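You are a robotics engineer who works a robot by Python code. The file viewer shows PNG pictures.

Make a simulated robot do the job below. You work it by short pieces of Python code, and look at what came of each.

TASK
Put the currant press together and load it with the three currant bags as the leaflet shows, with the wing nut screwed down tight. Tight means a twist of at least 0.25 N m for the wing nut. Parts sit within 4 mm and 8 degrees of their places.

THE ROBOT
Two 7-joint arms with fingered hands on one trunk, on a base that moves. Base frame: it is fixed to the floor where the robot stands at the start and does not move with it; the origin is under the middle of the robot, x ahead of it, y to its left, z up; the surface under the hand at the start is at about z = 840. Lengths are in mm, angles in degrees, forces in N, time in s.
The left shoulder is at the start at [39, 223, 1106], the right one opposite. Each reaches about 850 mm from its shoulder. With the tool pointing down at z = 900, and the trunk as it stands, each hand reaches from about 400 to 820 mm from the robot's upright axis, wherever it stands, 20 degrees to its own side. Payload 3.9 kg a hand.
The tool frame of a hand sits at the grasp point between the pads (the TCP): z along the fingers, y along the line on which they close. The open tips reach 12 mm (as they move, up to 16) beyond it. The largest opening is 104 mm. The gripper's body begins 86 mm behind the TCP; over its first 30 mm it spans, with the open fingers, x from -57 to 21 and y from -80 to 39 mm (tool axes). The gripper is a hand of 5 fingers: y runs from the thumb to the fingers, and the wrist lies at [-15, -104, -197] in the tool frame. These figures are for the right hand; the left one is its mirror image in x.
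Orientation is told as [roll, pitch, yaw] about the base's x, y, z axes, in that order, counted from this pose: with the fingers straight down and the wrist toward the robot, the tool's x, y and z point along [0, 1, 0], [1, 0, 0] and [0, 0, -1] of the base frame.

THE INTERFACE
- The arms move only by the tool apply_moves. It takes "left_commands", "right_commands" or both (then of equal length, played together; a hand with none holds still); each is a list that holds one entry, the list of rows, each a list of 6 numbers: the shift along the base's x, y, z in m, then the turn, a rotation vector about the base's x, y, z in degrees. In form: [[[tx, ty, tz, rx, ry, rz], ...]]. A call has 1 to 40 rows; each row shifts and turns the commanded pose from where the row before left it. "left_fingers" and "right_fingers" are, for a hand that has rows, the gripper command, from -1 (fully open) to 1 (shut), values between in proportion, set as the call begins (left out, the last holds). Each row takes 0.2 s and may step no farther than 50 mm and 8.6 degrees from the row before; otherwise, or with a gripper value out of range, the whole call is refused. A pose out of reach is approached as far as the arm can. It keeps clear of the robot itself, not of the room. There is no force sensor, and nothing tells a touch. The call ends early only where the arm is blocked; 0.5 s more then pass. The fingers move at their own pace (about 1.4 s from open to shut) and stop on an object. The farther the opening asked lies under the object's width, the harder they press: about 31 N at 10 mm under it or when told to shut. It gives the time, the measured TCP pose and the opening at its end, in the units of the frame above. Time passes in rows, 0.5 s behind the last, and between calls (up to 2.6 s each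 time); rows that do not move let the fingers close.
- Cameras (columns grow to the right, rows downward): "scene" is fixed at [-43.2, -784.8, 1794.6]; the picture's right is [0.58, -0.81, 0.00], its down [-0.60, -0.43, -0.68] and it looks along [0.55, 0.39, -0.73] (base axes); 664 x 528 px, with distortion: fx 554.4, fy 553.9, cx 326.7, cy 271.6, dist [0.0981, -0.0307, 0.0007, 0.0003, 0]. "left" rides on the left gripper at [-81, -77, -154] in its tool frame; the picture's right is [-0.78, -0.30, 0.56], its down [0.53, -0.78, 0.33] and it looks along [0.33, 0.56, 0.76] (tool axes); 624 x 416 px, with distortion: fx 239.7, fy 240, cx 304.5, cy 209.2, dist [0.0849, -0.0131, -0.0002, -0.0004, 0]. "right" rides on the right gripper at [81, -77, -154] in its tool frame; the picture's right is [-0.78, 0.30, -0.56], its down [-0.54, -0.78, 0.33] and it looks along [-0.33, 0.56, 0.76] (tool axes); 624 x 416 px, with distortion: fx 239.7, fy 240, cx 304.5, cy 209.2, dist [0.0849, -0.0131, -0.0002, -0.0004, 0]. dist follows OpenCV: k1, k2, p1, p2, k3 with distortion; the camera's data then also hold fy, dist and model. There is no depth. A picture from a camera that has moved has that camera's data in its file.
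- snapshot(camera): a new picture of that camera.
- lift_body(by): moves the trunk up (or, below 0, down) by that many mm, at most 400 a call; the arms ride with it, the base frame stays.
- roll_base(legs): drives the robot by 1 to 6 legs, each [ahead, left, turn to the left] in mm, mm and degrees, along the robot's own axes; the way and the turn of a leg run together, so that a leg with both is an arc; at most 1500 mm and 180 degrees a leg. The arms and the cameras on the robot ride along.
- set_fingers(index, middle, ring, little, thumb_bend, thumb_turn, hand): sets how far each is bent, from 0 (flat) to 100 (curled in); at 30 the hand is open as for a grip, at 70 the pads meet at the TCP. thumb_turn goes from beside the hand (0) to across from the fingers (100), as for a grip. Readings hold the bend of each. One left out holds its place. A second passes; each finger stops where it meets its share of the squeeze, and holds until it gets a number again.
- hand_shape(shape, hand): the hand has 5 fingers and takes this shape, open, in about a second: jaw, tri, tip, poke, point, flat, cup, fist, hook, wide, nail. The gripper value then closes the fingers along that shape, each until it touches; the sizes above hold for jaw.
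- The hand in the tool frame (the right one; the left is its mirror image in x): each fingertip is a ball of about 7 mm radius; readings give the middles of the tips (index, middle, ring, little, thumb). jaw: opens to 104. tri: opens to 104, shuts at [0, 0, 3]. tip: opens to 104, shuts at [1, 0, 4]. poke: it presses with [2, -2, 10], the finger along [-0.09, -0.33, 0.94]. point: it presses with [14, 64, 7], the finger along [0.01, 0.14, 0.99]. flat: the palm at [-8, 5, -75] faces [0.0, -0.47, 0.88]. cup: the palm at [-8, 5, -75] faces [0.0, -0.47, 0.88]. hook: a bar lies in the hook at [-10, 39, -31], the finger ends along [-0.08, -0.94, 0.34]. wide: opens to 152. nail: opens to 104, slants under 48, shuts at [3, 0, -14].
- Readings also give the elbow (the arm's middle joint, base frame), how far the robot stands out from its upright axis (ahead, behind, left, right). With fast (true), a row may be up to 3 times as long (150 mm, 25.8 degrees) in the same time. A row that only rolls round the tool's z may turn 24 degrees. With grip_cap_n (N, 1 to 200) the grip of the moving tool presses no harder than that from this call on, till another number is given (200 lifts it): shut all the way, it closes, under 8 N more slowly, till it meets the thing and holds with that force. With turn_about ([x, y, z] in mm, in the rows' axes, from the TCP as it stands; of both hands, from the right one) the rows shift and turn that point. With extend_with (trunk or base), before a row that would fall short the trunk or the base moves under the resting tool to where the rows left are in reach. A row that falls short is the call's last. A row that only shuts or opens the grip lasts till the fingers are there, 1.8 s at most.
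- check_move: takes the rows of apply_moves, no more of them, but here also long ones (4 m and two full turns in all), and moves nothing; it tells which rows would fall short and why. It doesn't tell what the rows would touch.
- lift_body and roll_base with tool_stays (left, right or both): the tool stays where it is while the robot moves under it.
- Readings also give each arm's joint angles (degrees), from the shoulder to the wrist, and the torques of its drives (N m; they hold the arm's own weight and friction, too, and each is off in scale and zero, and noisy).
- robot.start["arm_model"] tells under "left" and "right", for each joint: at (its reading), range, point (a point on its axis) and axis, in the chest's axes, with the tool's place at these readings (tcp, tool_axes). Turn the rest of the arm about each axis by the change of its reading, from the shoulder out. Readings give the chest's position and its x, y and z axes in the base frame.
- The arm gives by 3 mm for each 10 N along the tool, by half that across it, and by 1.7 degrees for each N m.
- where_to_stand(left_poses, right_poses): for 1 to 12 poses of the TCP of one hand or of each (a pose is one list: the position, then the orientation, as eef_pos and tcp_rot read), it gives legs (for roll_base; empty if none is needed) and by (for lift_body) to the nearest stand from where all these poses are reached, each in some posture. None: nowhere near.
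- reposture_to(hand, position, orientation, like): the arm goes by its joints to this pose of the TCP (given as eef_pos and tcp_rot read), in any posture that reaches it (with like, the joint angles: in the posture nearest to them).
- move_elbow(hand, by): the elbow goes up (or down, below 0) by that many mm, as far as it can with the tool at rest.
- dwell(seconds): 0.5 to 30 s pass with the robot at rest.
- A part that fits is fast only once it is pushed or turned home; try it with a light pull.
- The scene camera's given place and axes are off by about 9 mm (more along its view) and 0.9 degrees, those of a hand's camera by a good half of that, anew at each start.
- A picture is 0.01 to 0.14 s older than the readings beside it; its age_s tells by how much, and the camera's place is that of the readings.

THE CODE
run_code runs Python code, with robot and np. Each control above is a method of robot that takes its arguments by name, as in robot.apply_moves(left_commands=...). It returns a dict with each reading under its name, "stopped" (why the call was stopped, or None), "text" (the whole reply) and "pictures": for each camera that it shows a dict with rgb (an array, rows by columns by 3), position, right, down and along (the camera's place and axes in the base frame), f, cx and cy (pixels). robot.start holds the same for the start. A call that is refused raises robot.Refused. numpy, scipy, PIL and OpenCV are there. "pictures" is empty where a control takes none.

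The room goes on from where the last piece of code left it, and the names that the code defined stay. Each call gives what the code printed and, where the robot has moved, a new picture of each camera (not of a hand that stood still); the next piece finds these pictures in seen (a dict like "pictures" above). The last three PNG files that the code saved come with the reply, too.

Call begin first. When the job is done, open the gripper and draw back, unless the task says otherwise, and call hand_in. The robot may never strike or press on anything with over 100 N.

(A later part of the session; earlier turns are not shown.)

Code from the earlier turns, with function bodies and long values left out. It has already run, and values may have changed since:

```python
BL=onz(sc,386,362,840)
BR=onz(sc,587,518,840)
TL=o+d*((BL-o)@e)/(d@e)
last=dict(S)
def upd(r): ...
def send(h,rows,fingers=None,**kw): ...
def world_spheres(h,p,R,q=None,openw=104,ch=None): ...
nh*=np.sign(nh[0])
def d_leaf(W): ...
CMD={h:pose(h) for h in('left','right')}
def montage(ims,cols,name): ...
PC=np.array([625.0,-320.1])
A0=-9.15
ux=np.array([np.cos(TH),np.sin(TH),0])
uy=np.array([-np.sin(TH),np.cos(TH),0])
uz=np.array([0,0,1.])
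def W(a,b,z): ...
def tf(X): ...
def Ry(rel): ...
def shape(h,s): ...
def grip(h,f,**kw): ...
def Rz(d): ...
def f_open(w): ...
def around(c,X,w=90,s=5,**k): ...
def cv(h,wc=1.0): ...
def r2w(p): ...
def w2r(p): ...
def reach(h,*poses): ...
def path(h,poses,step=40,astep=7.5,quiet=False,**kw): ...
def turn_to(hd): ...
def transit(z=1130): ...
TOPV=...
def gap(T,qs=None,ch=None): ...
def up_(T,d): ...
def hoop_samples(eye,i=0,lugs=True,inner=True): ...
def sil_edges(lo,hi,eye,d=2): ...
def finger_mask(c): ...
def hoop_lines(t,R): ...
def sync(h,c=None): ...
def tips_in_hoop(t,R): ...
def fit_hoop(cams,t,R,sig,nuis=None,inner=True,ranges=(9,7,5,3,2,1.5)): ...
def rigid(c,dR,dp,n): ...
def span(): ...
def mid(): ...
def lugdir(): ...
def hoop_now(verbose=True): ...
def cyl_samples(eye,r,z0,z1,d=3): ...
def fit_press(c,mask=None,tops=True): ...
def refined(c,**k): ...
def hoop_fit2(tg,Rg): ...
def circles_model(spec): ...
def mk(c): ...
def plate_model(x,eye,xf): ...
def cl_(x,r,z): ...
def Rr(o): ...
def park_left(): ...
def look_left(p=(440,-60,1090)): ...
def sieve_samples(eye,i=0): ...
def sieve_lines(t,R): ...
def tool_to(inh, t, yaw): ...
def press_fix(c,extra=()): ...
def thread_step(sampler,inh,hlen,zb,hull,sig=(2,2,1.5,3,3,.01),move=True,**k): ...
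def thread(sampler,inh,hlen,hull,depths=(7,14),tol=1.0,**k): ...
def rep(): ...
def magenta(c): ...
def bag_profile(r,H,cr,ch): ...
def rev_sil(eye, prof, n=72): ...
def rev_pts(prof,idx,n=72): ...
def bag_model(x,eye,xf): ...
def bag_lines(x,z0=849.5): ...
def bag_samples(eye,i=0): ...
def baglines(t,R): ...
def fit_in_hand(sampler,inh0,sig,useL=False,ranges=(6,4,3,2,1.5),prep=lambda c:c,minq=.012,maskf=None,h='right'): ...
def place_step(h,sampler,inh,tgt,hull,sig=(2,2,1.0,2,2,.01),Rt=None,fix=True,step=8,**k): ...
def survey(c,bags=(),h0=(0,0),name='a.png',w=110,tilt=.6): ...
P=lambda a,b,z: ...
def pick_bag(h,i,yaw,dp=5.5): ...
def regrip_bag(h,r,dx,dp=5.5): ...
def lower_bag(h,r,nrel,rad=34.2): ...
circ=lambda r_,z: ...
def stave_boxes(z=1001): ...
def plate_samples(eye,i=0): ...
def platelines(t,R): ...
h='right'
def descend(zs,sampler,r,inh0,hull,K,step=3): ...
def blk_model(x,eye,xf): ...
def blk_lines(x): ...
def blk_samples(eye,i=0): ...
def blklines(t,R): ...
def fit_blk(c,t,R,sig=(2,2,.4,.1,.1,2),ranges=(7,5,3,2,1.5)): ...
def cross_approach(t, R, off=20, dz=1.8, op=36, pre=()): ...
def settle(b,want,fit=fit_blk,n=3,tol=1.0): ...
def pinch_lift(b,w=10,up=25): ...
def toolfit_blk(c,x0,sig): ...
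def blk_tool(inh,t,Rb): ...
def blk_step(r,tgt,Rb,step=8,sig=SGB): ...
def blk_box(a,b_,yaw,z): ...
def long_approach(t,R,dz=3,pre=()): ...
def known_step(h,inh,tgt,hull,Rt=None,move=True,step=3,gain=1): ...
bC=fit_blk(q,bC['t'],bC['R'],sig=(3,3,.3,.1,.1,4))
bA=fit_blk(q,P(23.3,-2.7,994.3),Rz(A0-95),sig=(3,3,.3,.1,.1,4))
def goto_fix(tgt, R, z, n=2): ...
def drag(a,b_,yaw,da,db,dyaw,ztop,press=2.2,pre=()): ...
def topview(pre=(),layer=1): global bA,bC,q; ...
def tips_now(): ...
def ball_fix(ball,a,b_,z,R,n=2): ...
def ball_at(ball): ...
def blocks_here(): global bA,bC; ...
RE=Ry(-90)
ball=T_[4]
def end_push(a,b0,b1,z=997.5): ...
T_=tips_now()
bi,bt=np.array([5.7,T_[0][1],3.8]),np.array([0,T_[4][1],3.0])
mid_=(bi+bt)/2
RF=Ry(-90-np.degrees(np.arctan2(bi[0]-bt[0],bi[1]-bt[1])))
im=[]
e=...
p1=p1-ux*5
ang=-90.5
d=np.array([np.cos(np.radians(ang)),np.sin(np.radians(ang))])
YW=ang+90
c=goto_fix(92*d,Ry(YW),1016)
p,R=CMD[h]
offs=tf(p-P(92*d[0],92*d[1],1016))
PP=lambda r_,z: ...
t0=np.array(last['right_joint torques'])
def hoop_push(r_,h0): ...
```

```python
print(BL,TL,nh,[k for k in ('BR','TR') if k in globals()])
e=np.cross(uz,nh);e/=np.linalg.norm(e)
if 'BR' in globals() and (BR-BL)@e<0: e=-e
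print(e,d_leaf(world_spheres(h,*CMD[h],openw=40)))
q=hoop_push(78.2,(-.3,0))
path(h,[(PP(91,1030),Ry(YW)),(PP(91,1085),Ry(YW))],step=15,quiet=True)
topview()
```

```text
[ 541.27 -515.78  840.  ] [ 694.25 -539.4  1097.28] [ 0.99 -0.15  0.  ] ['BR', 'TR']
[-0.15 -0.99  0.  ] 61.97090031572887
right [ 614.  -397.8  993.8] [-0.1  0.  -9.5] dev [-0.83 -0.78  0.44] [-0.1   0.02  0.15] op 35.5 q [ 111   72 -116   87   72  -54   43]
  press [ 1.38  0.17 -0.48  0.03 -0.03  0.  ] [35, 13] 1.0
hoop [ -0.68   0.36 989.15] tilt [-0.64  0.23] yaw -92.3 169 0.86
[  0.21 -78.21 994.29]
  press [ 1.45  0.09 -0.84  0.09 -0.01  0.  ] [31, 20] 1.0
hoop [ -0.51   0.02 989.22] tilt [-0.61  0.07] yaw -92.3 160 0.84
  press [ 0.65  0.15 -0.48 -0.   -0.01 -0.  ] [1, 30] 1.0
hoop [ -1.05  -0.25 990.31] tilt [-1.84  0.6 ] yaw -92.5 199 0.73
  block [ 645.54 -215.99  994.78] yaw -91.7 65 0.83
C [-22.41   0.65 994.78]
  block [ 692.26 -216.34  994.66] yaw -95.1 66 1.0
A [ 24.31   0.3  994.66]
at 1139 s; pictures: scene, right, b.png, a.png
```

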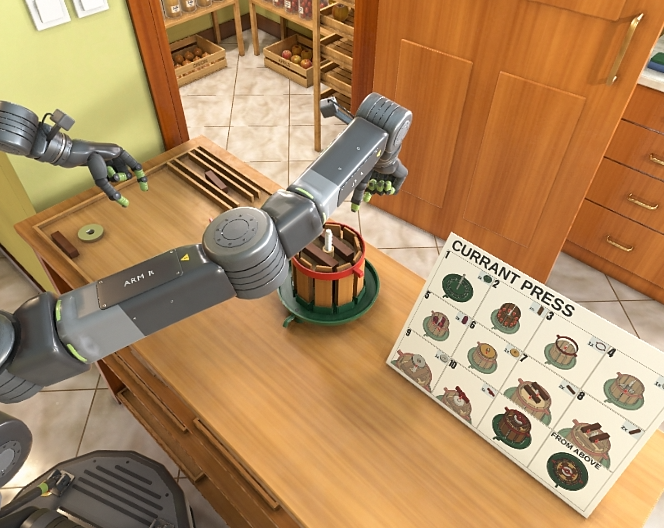

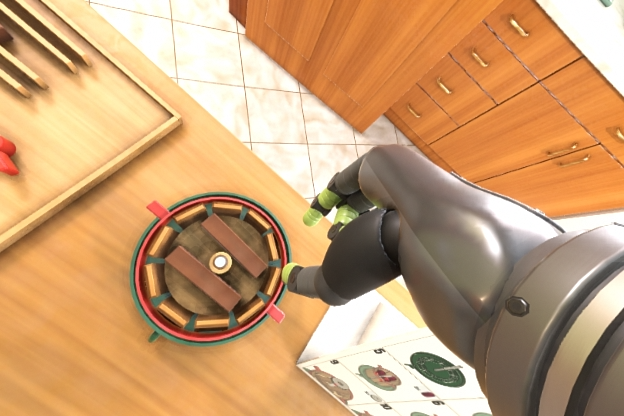

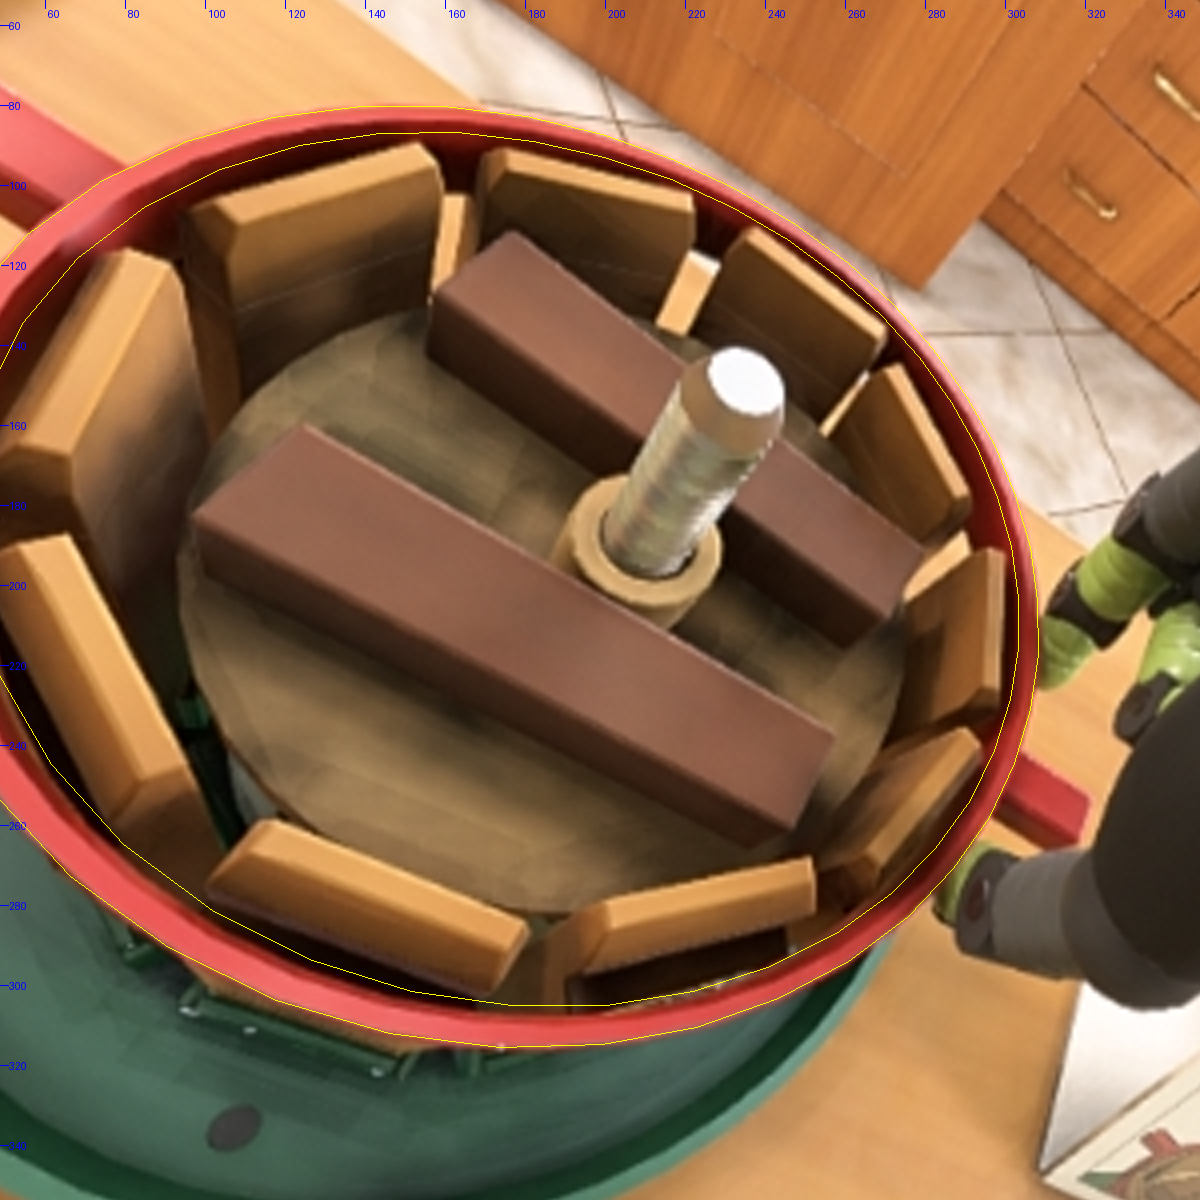

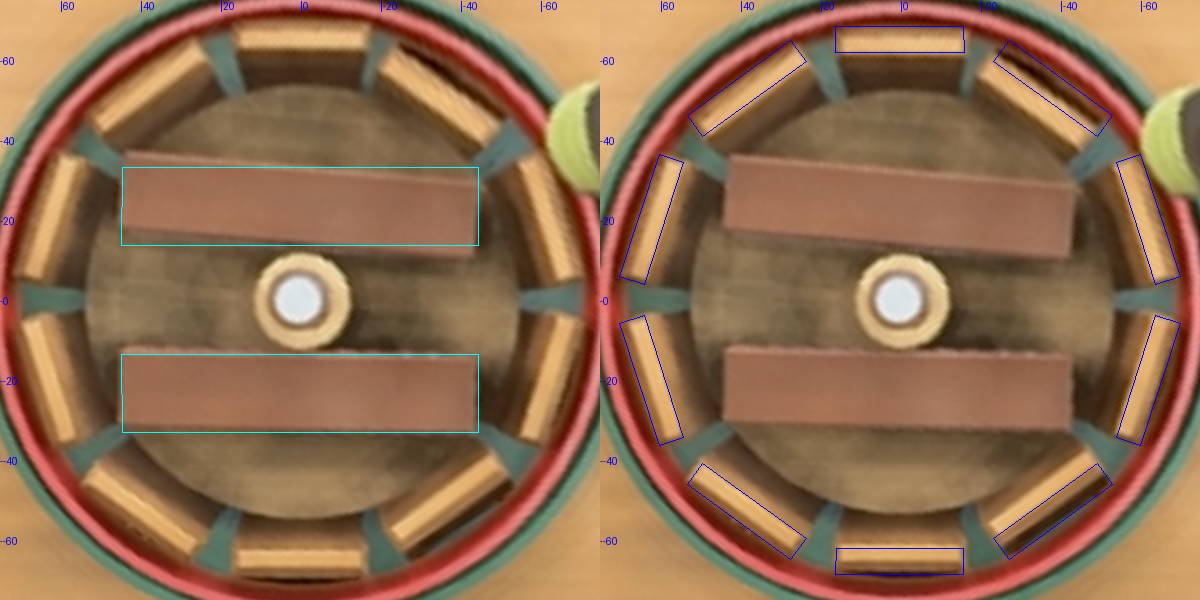

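```python
def poke(fi,yaw,a0,a1,z,name=None):
    global RE,ball
    RE=Ry(yaw);ball=tips_now()[fi];a0=np.array(a0,float);a1=np.array(a1,float);dd=(a1-a0)/np.linalg.norm(a1-a0);D=ux*dd[0]+uy*dd[1]
    ps=[(P(*a0,1085)-RE@ball,RE),(P(*a0,1020)-RE@ball,RE)]
    if not reach(h,*ps,(P(*a0,z)-RE@ball,RE)): raise RuntimeError('reach')
    path(h,ps,step=20,quiet=True)
    ball_fix(ball,*a0,1013,RE,n=3);t0=np.array(last['right_joint torques'])
    p,R=CMD[h];p1=p-[0,0,1013-z];path(h,[(p1,R)],step=2.5,quiet=True);c,e_=ball_at(ball);print('ball',e_,'dtq',np.array(last['right_joint torques'])-t0);im=[around(c,P(*a0,z),w=90,s=3,gamma=.8)]
    p2=p1
    if e_[2]<z+2.5:
        for it in range(2):
            rest=(a1-e_[:2])@dd
            if rest<.6: break
            p2=p2+D*rest;path(h,[(p2,R)],step=1,quiet=True);send(h,[[0]*6]);c,e_=ball_at(ball);print('ball',e_,'dtq',np.array(last['right_joint torques'])-t0)
        im.append(around(c,P(*a0,z),w=90,s=3,gamma=.8))
    else: print('too high, no push')
    path(h,[(p2-D*2.5+[0,0,2],R),(p2-D*3+[0,0,14],R)],step=3,quiet=True);path(h,[(p2+[0,0,85],R)],step=20,quiet=True);montage(im,2,name or 'b.png')
path('left',[(r2w([400,130,1130]),Rr((-25,3,0)))],quiet=True)
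grip(h,f_open(66));send(h,[[0]*6]*3)
poke(4,0,(45.5,29),(40.6,29),997)
u_=lambda a,r_:(r_*np.cos(np.radians(a)),r_*np.sin(np.radians(a)))
poke(4,-36,u_(-34,50.5),u_(-34,57.3),1000,'c.png')
topview()
```

```text
right opening 66.4 bend [44.0, 93.0, 95.0, 96.0, 45.0, 100.0] tips [[0.3, 40.5, 3.3], [-8.5, -4.3, -46.8], [-25.0, -7.4, -56.3], [-37.8, -7.9, -62.2], [0.2, -40.7, 3.3]]
  press [-0.17 -0.5  -0.18  0.01 -0.03 -0.  ] [22, 25] 0.98 hoop off [-1.44 -0.38 -0.43]
   e [ 2.01  1.23 -9.4 ]
  press [ 0.14 -0.93 -0.05  0.01 -0.03  0.  ] [24, 25] 1.0 hoop off [-1.41 -0.54 -0.29]
   e [ 0.63 -0.43  0.88]
  press [ 0.13 -0.67 -0.12 -0.   -0.03 -0.  ] [28, 25] 0.98 hoop off [-1.62 -0.09 -0.32]
   e [-1.02  0.62  1.04]
  press [-1.38  0.37 -0.18  0.01 -0.03 -0.  ] [23, 26] 0.98 hoop off [-1.82 -0.51 -0.28]
ball [ 45.93  29.95 996.3 ] dtq [-0.43 -0.77  0.   -1.36  0.01  0.24 -0.02]
  press [-1.51 -0.13  0.07  0.01 -0.03 -0.  ] [21, 26] 0.98 hoop off [-1.93 -0.84  0.03]
ball [ 41.31  29.24 997.39] dtq [-0.99 -0.62  0.36 -0.81  0.13  0.11  0.02]
  press [-0.14  0.25 -0.03  0.01 -0.04 -0.  ] [23, 26] 1.0 hoop off [-1.78 -0.64 -0.29]
ball [ 40.43  29.82 997.45] dtq [-0.76 -0.17 -0.15 -1.23  0.05  0.06 -0.08]
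  press [-0.61  0.69 -0.22  0.02 -0.01  0.  ] [27, 36] 0.95 hoop off [-1.77 -0.74 -0.57]
   e [-0.18  0.41 -7.59]
  press [-0.2  -0.51  0.25  0.01 -0.02  0.  ] [27, 36] 0.95 hoop off [-1.8  -0.65  0.14]
   e [ 0.71  0.46 -0.98]
  press [-0.26 -0.13 -0.04  0.02 -0.03  0.  ] [25, 29] 0.98 hoop off [-1.76 -0.68 -0.35]
   e [-0.54  0.75  0.43]
  press [-0.11  0.55  0.13  0.01 -0.03  0.  ] [26, 31] 0.98 hoop off [-1.89 -0.62 -0.23]
ball [ 41.57 -27.93 999.69] dtq [ 0.54  0.07 -0.35  0.33 -0.09  0.02  0.04]
  press [-0.94 -0.45  0.24  0.02  0.    0.  ] [27, 22] 0.96 hoop off [ 0.34 -1.48  0.67]
ball [  48.5   -32.05 1000.24] dtq [ 0.33  0.59  0.25  0.18 -0.12  0.01 -0.03]
  press [ 0.93 -0.07 -0.68 -0.03 -0.06  0.  ] [5, 30] 1.0
hoop [  0.97  -2.43 989.26] tilt [-0.59 -0.03] yaw -93.2 199 0.67
  block [ 645.55 -216.02  994.88] yaw -91.6 67 0.81
C [-22.4    0.62 994.88]
  block [ 691.13 -216.11  994.71] yaw -91.8 108 0.94
A [ 23.18   0.53 994.71]
at 1169 s; pictures: scene, right, left, b.png, c.png, a.png
```

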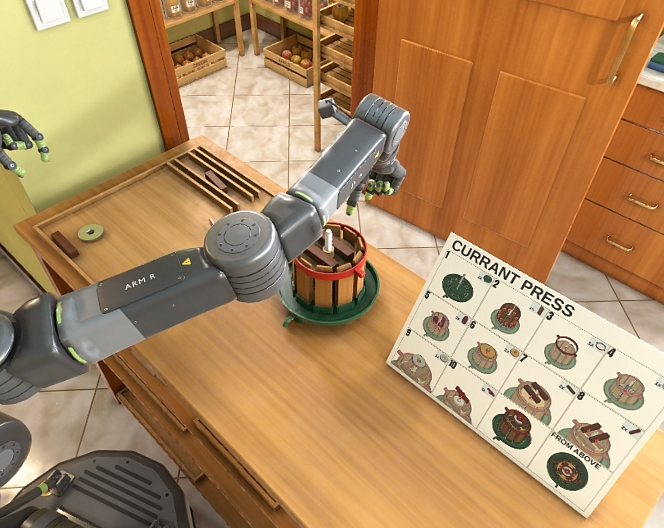

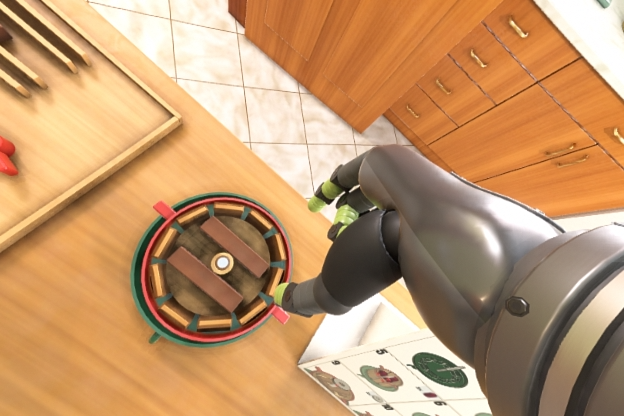

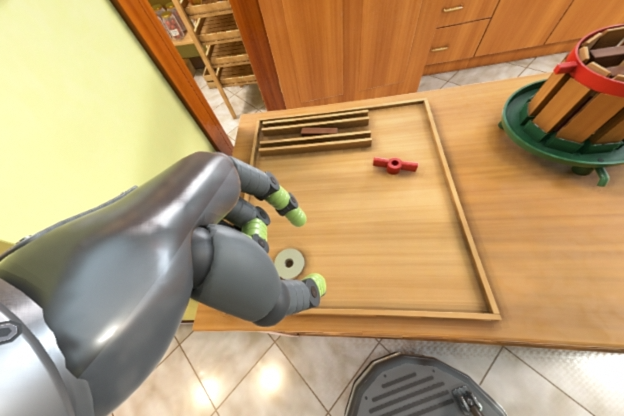

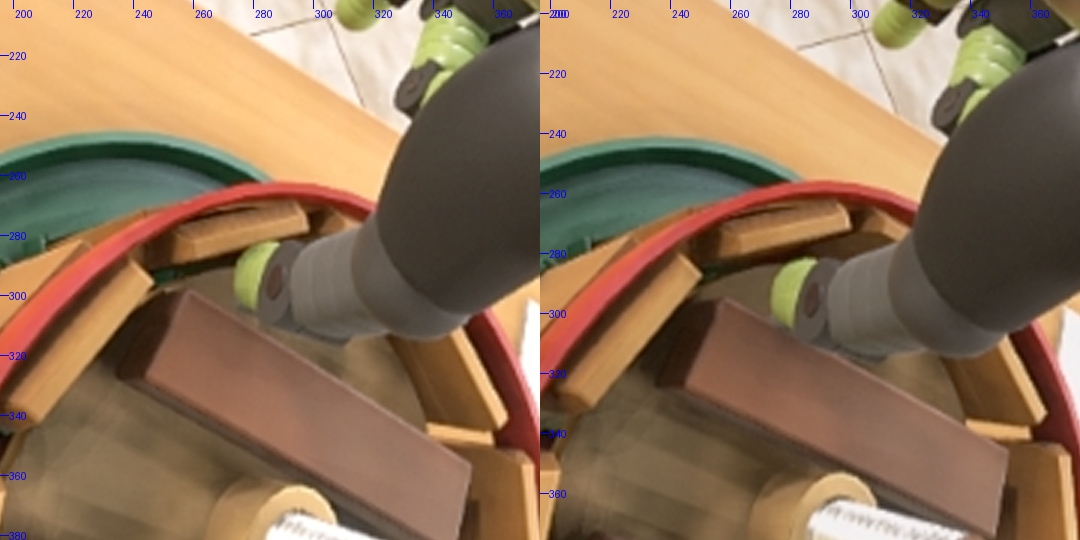

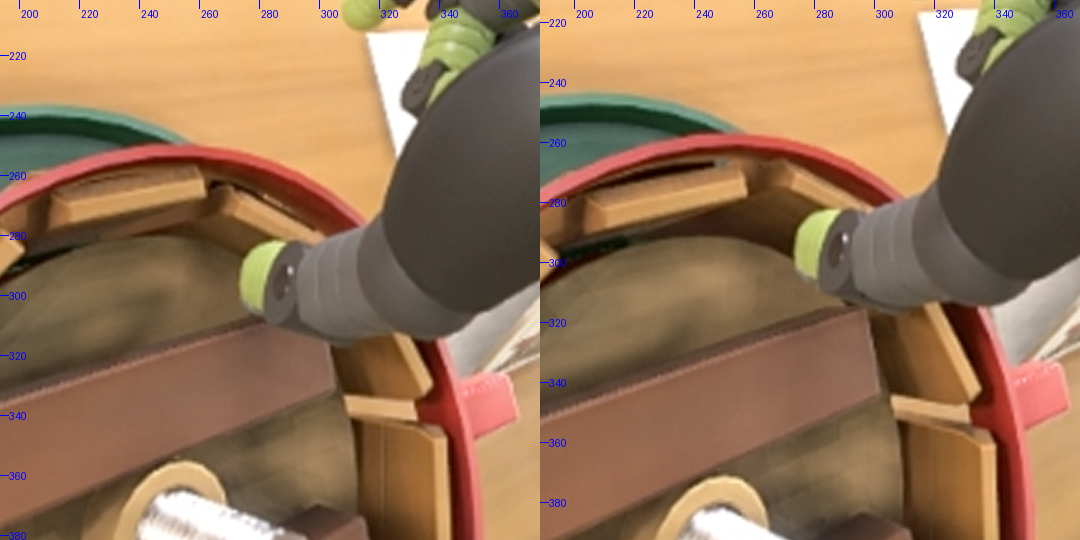

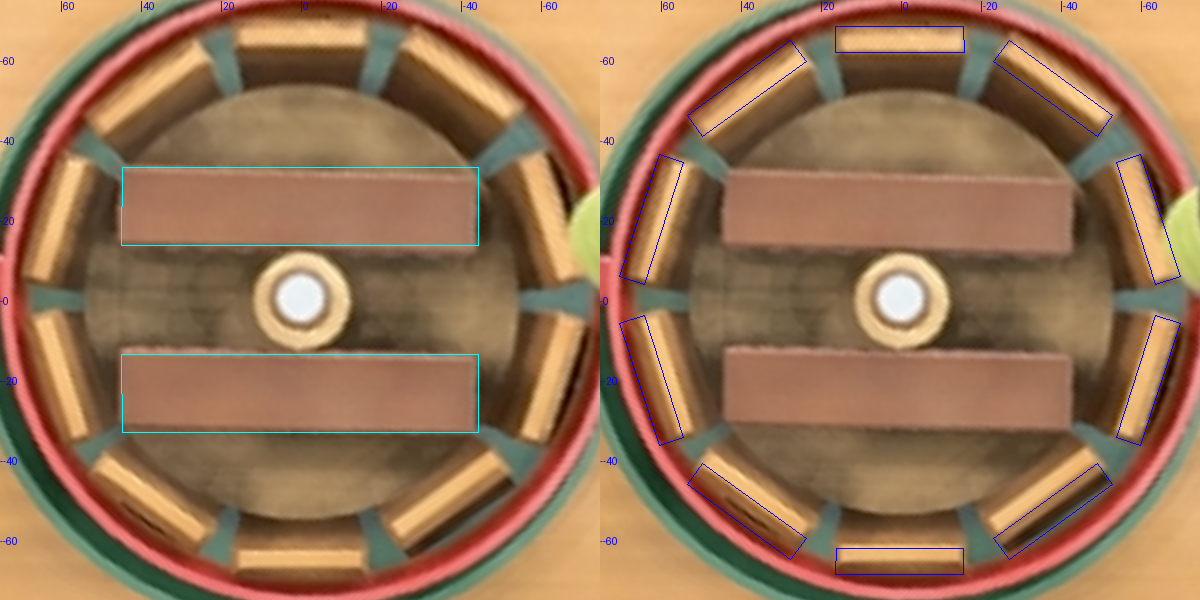

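```python
def upright(nrel,name):
    yaw=(nrel+180+180)%360-180;R=Ry(yaw);dd=np.array(u_(nrel,1.));D=ux*dd[0]+uy*dd[1]
    path(h,[(P(*(dd*50),1110),Ry(yaw/2)),(P(*(dd*74),1075),R)],quiet=True)
    upd(robot.set_fingers(index=54,thumb_bend=63,hand='right'));send(h,[[0]*6]*2);T_=tips_now();print(T_[0],T_[4])
    bt=T_[4];path(h,[(P(*(dd*88),1020)-R@bt,R)],step=15,quiet=True);ball_fix(bt,*(dd*88),1012,R,n=3);t0=np.array(last['right_joint torques'])
    p,_=CMD[h];p1=p-[0,0,17];path(h,[(p1,R)],step=3,quiet=True);c,e_=ball_at(bt);print('thumb r',e_[:2]@dd,'z',e_[2],'dtq',np.array(last['right_joint torques'])-t0)
    assert e_[2]<997.5
    p1=p1-D*(e_[:2]@dd-84.0);path(h,[(p1,R)],step=1.2,quiet=True);send(h,[[0]*6]);c,e_=ball_at(bt);rt=e_[:2]@dd;print('thumb r',rt);im=[around(c,P(*(dd*66),1000),w=90,s=3,gamma=.8)]
    ywant=bt[1]+(rt-55.6);bend=54+(T_[0][1]-ywant)/1.33;print('index to',ywant,bend)
    upd(robot.set_fingers(index=float(round(bend,1)),hand='right'));T_=tips_now();c,e_=ball_at(T_[0]);print('index r',e_[:2]@dd,T_[0],T_[4]);im.append(around(c,P(*(dd*66),1000),w=90,s=3,gamma=.8))
    upd(robot.set_fingers(index=56,hand='right'));p1=p1+D*2.5;path(h,[(p1,R),(p1+[0,0,18],R)],step=3,quiet=True);path(h,[(p1+[0,0,90],R)],step=20,quiet=True);montage(im,2,name)
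upright(144,'b.png');topview([(P(0,0,1120),Ry(-10))])
```

```text
[ 6.1 27.6  3.7] [  3.  -18.1   3.2]
  press [-0.42 -0.68 -0.01  0.05 -0.03 -0.  ] [3, 39] 0.93 hoop off [-0.55 -1.26 -0.04]
   e [ 0.9   0.2  -8.48]
  press [ 0.01 -0.47  0.23  0.05 -0.03 -0.  ] [12, 39] 0.96 hoop off [-0.56 -1.81  0.47]
   e [-0.33  0.47 -0.82]
  press [ 0.06 -0.69  0.19  0.05 -0.03 -0.  ] [4, 39] 0.95 hoop off [-0.66 -1.6   0.37]
   e [ 0.15  0.12 -0.72]
right [ 572.5 -271.6 1005.2] [  0.3  -0.8 -45.4] dev [-1.82  0.64  8.05] [-0.36 -0.78 -0.25] op 30.6 q [ 115   55 -120  102   64  -84  105]
Traceback (most recent call last):
  File "code183", line 12, in <module>
    upright(144,'b.png');topview([(P(0,0,1120),Ry(-10))])
    ~~~~~~~^^^^^^^^^^^^^
  File "code183", line 6, in upright
    p,_=CMD[h];p1=p-[0,0,17];path(h,[(p1,R)],step=3,quiet=True);c,e_=ball_at(bt);print('thumb r',e_[:2]@dd,'z',e_[2],'dtq',np.array(last['right_joint torques'])-t0)
                             ~~~~^^^^^^^^^^^^^^^^^^^^^^^^^^^^^^
  File "code54", line 30, in path
    if r.get('stopped') or np.linalg.norm(dp)>8: raise RuntimeError('move fell short')
                                                 ^^^^^^^^^^^^^^^^^^^^^^^^^^^^^^^^^^^^^
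RuntimeError: move fell short
at 1177 s; pictures: scene, right
```

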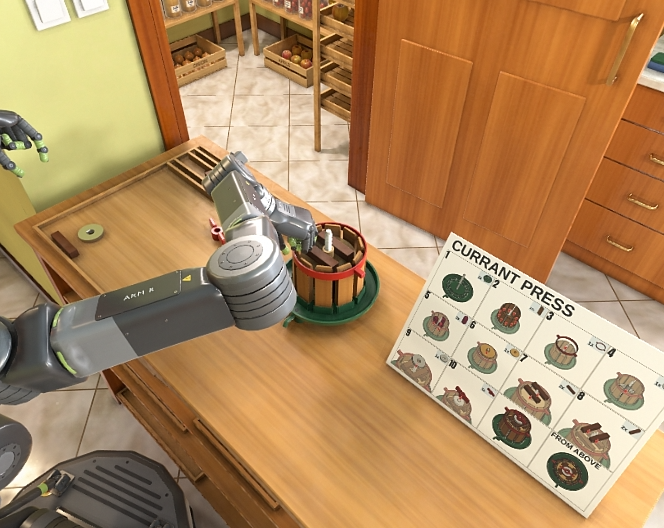

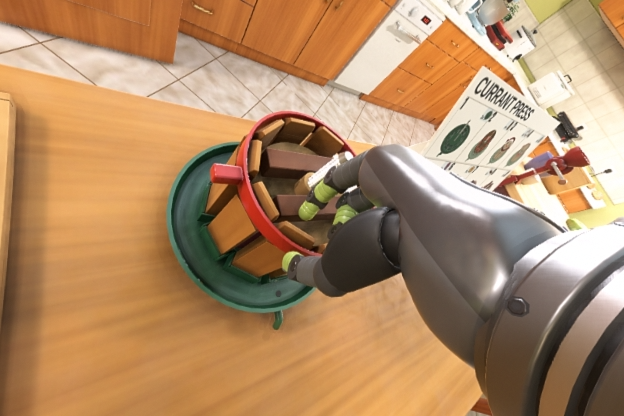

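```python
print(last['right_joint torques'])
p,R=CMD[h];path(h,[(p+[0,0,20],R)],step=8);path(h,[(p+[0,0,95],R)],step=20,quiet=True)
topview([(P(0,0,1120),Ry(-10))])
```

```text
[6.52, -2.82, 4.77, 0.11, 0.58, 0.33, -0.15]
right [ 571.  -273.8 1017.7] [  0.1  -0.2 -45.5] dev [-3.32 -1.56  0.55] [-0.07 -0.21 -0.35] op 30.4 q [ 116   55 -119  102   65  -86  103]
  press [ 0.82 -0.2  -0.61  0.02 -0.06  0.  ] [6, 30] 0.97
hoop [  1.01  -2.46 989.96] tilt [-1.   -0.12] yaw -93.3 196 0.64
  block [ 645.42 -215.81  995.06] yaw -91.6 66 0.8
C [-22.53   0.83 995.06]
  block [ 690.92 -215.99  994.89] yaw -91.6 65 1.0
A [ 22.97   0.65 994.89]
at 1181 s; pictures: scene, right, a.png
```

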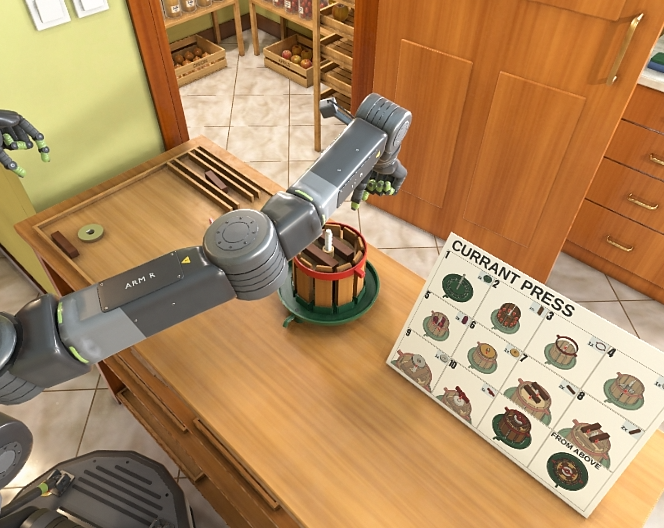

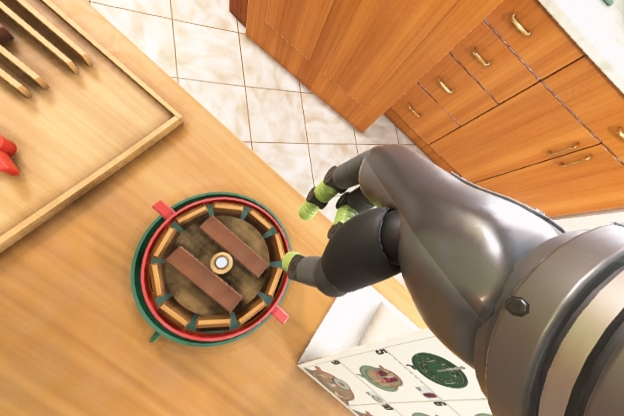

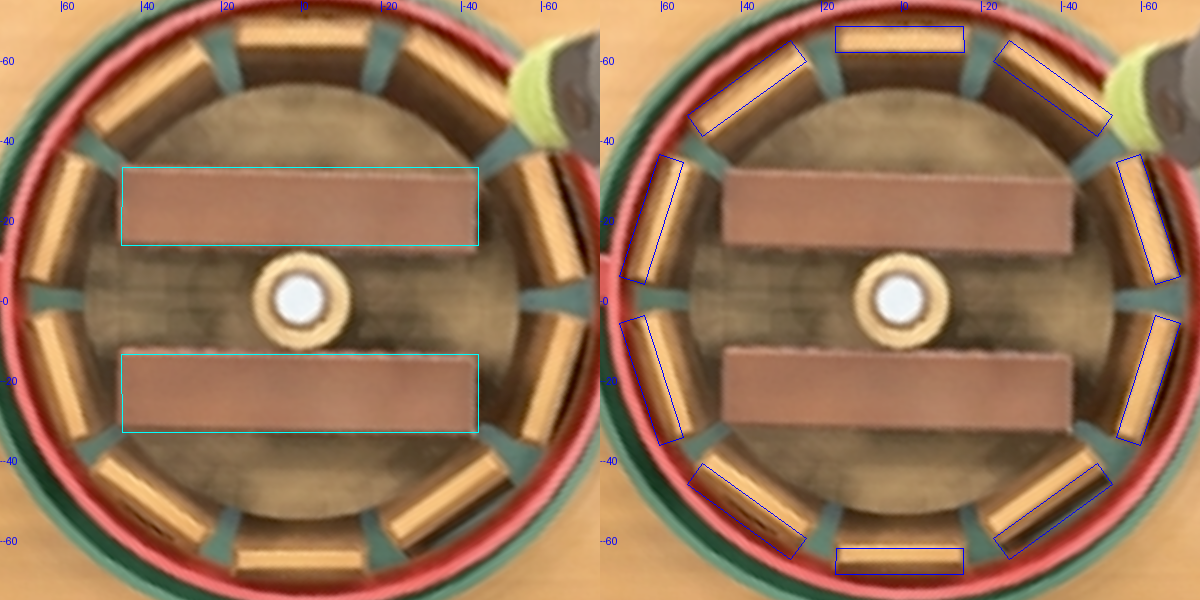

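```python
path(h,[(P(0,0,1125),Ry(-20))],quiet=True);shape(h,'tip');grip(h,f_open(66));send(h,[[0]*6]*3)
def stave_push(nrel,fi,yaw,r0,r1,side,name='b.png'):
    dd=np.array(u_(nrel,1.));tt=np.array([-dd[1],dd[0]])*side;poke(fi,yaw,dd*r0+tt,dd*r1+tt,1000.5,name)
stave_push(144,0,-36,50.3,56.2,3)
topview([(P(0,0,1120),Ry(-10))])
```

```text
right opening 36.9 bend [60.0, 94.0, 96.0, 97.0, 58.0, 100.0] tips [[1.5, 20.1, 3.5], [-9.1, -4.3, -48.5], [-25.3, -7.3, -57.1], [-36.3, -7.9, -63.1], [1.3, -20.3, 1.6]]
  press [-0.2  -0.69 -0.05  0.06 -0.04 -0.  ] [5, 41] 0.98 hoop off [-0.74 -1.5  -0.11]
   e [ 0.86  0.7  -7.79]
  press [-0.68 -1.39  0.04  0.05 -0.03 -0.  ] [0, 40] 0.93 hoop off [-0.68 -1.39  0.09]
   e [-0.    0.03 -2.08]
  press [-0.37 -1.16  0.11  0.05 -0.03 -0.  ] [1, 40] 0.9 hoop off [-0.59 -1.46  0.21]
   e [-0.29 -0.39 -0.44]
  press [-0.36 -1.47  0.2   0.05 -0.03 -0.  ] [0, 39] 0.9 hoop off [-0.36 -1.47  0.4 ]
ball [-42.19  26.88 999.69] dtq [ 0.06  0.11 -0.61  0.35  0.08 -0.11  0.01]
  press [-0.76 -1.04 -0.15  0.05 -0.02 -0.  ] [11, 39] 0.96 hoop off [-0.43 -1.14 -0.07]
ball [ -47.21   30.45 1000.67] dtq [-0.69 -0.13 -0.4   0.8   0.1  -0.01 -0.07]
  press [ 0.05  0.69 -0.85 -0.08 -0.11  0.  ] [3, 30] 1.0
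hoop [  0.52  -2.12 989.44] tilt [-1.72 -0.24] yaw -93.1 196 0.77
  block [ 645.5  -215.82  995.1 ] yaw -91.6 67 0.82
C [-22.45   0.82 995.1 ]
  block [ 690.65 -215.93  994.94] yaw -91.6 65 0.98
A [ 22.7    0.71 994.94]
at 1199 s; pictures: scene, right, b.png, a.png
```

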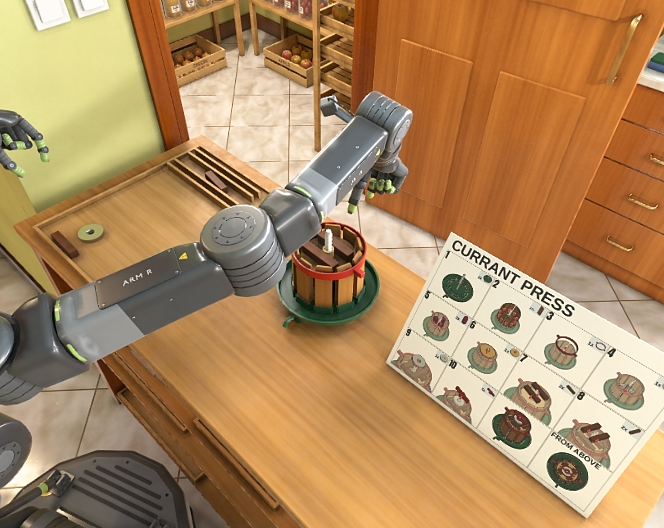

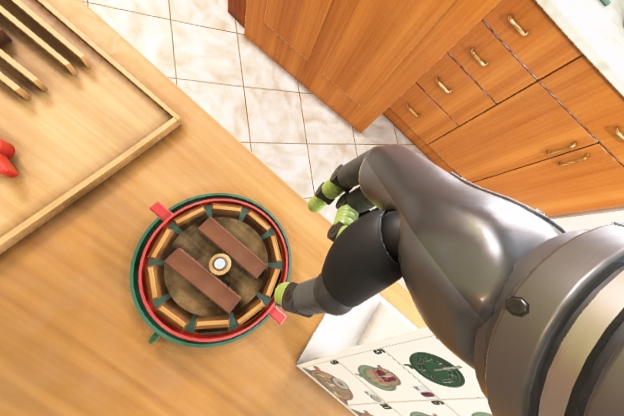

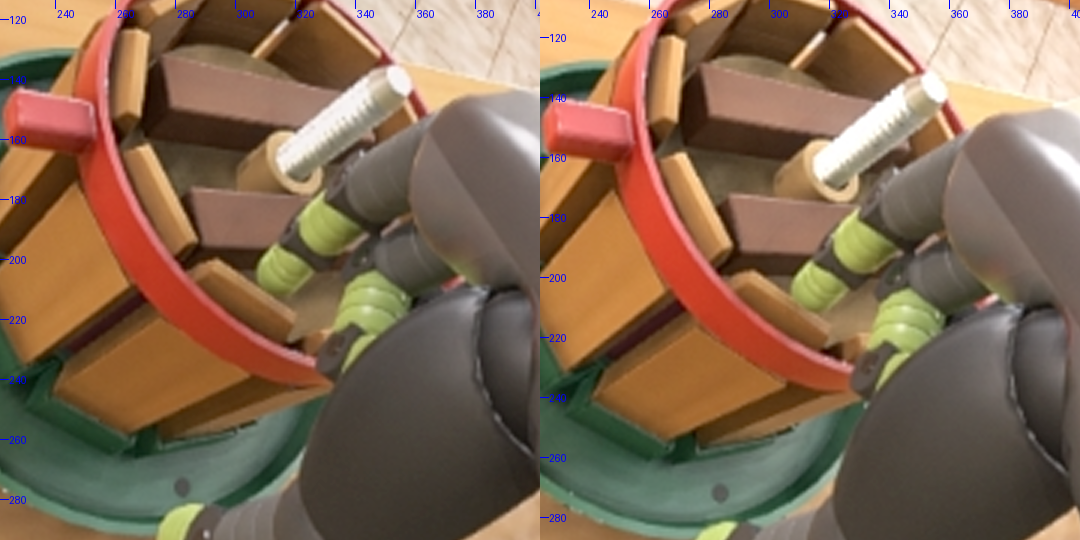

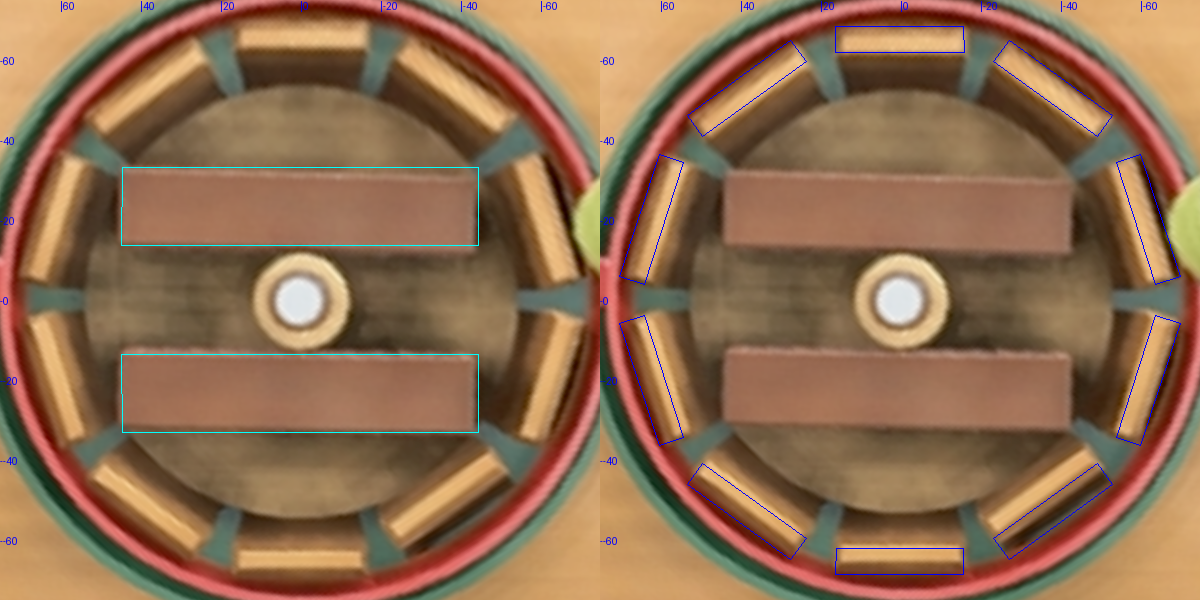

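```python
stave_push(-144,0,36,49.8,56.2,-3)
topview([(P(0,0,1120),Ry(20))])
```

```text
right [ 542.  -359.5 1029.4] [ 0.1  0.  27. ] dev [-1.3  -1.07  5.  ] [0.09 0.05 0.15] op 66.6 q [ 109   83 -105   96   95  -56   -4]
  press [ 1.31 -1.19  0.4   0.03  0.01 -0.  ] [0, 32] 1.0 hoop off [ 1.31 -1.19  0.82]
   e [  2.2    0.62 -11.13]
  press [ 1.18 -0.48  0.45  0.04  0.01 -0.  ] [2, 32] 0.94 hoop off [ 1.1  -1.09  0.6 ]
   e [-0.01 -0.    1.54]
  press [-0.78  0.79 -0.44 -0.    0.01 -0.  ] [0, 13] 0.54 hoop off [-0.78  0.79 -0.9 ]
   e [-2.43  1.84  0.13]
  press [ 1.21 -1.06  0.37  0.04  0.01  0.  ] [1, 28] 0.97 hoop off [ 1.12 -1.46  0.52]
ball [ -43.24  -26.63 1000.84] dtq [-0.82 -0.09 -1.13 -0.09 -0.09  0.2   0.04]
  press [ 0.63 -0.39  0.37  0.02 -0.01 -0.  ] [2, 20] 0.95 hoop off [ 0.48 -1.2   0.27]
ball [ -47.41  -30.47 1000.74] dtq [-0.61  0.05 -0.98  0.03 -0.06  0.16 -0.01]
  press [ 0.61  0.09 -0.71 -0.07 -0.06  0.  ] [3, 30] 1.0
hoop [ -0.45  -2.91 989.72] tilt [-1.52 -0.59] yaw -93.6 197 0.74
  block [ 645.58 -215.82  995.17] yaw -91.1 66 0.91
C [-22.37   0.82 995.17]
  block [ 690.54 -215.86  994.98] yaw -91.5 63 0.97
A [ 22.59   0.78 994.98]
at 1214 s; pictures: scene, b.png, a.png
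```

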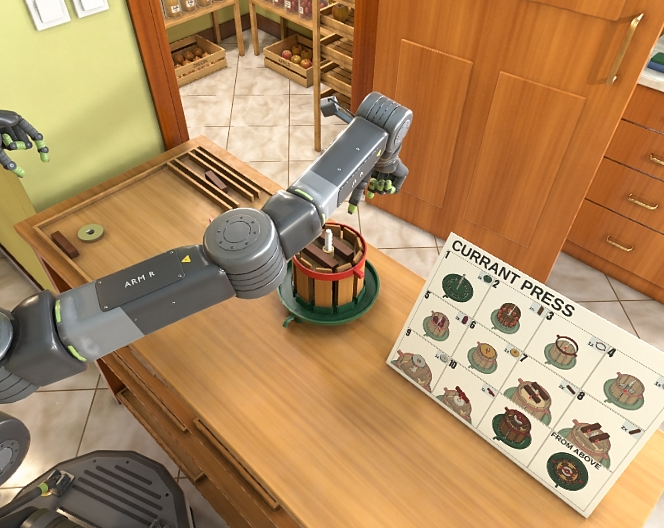

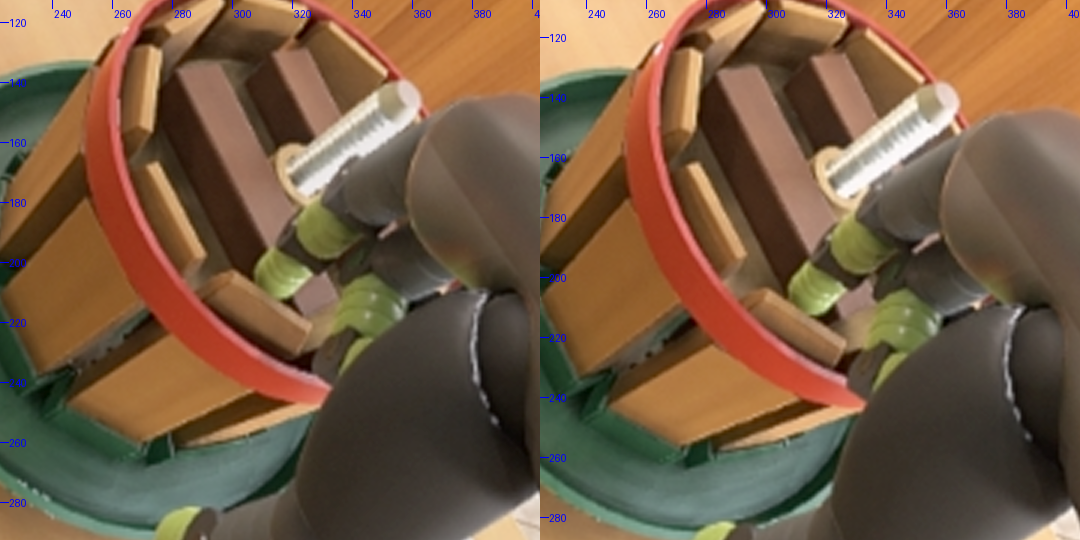

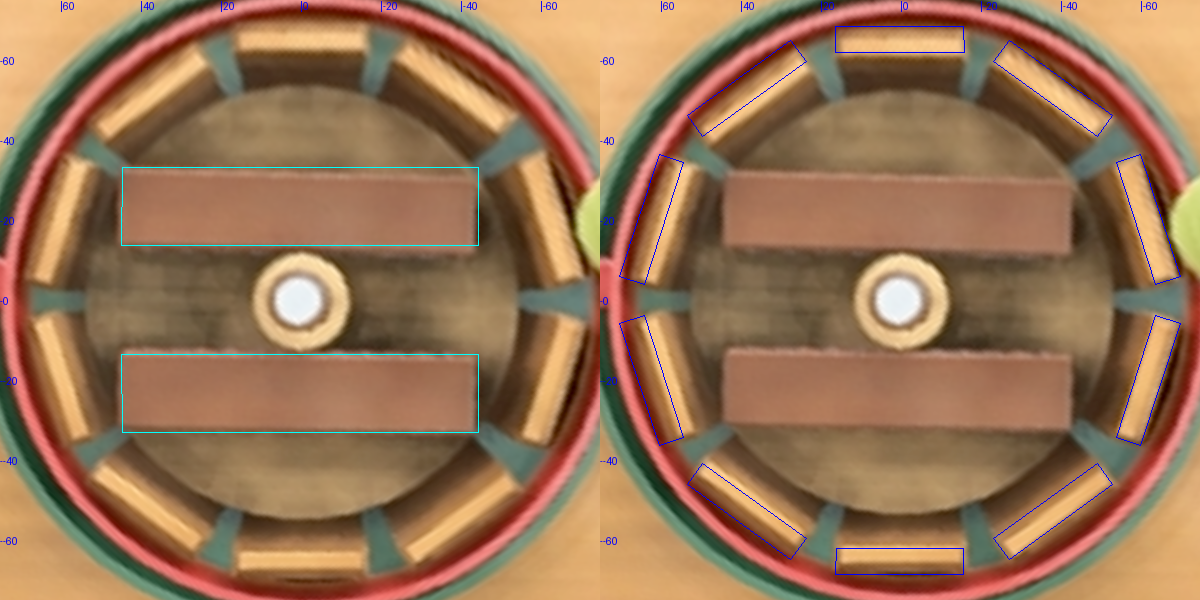

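```python
path(h,[(TOPV[0]+[0,0,25],TOPV[1]),transit()],quiet=True);turn_to(54)
upd(robot.set_fingers(index=28,middle=0,ring=0,little=0,thumb_bend=28,thumb_turn=100,hand='right'));upd(robot.dwell(seconds=1.5));T_=tips_now();print(T_)
tB,RB=W(337.2,330.8,868.4),Rz(A0+88.75)
sk=3.4   # pinch line is turned from the tool's y by this much
yw=lambda R:np.degrees(np.arctan2(R[1,0],R[0,0]))-A0+sk
mid_=np.array([3,(T_[0][1]+T_[4][1])/2,0]);Rt=Ry(yw(RB));pg=tB-Rt@mid_
ps=[(pg+[0,0,200],Ry(65)),(pg+[0,0,100],Rt),(pg+[0,0,36],Rt)];print(w2r(pg),reach(h,*ps,(pg-[0,0,3],Rt)))
path(h,ps);send(h,[[0]*6]*2);c=cv(h,wc=0);sync(h,c);b=fit_blk(c,tB,RB)
Rt=Ry(yw(b['R']));pg=np.r_[b['t'][:2],868.4]-Rt@mid_;path(h,[(pg+[0,0,15],Rt)],step=7);send(h,[[0]*6])
c=cv(h,wc=0);V9=c;P_,R_=c['tcp'];b=fit_blk(c,b['t'],b['R'],ranges=(4,3,2,1.5));b['inh']=(R_.T@(b['t']-P_),R_.T@b['R']);print('  in tool',b['inh'][0],b['inh'][1][:,0])
around(c,b['t'],w=110,s=4.2,name='a.png',lines=blklines(b['t'],b['R']))
```

```text
base [-2.3, 1.9, 53.1] toward table -2.6 chest z 1197.0
[[  6.   61.9   1.2]
 [ -9.5  74.2  -5.7]
 [-29.9  63.  -11.8]
 [-47.2  54.3 -25.6]
 [ -0.5 -61.1   1. ]]
[ 450.77 -150.17  868.4 ] True
right [389.1 271.2 903.6] [ 0.3  0.2 83.2] dev [ 0.66 -1.01 -0.8 ] [-0.16  0.32  0.2 ] op 108.0 q [  93   52 -111  117   52  -44   52]
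  block [337.49 330.18 868.3 ] yaw 88.7 129 0.97
right [389.9 271.7 883.7] [-0.2  0.  82.7] dev [1.27 0.16 0.3 ] [-0.02 -0.2  -0.29] op 108.0 q [  91   52 -111  116   48  -44   54]
  block [338.39 329.57 868.47] yaw 88.7 127 0.94
  in tool [ 2.41  0.02 15.77] [-0.06  1.   -0.  ]
at 1227 s; pictures: scene, right, left, a.png
```

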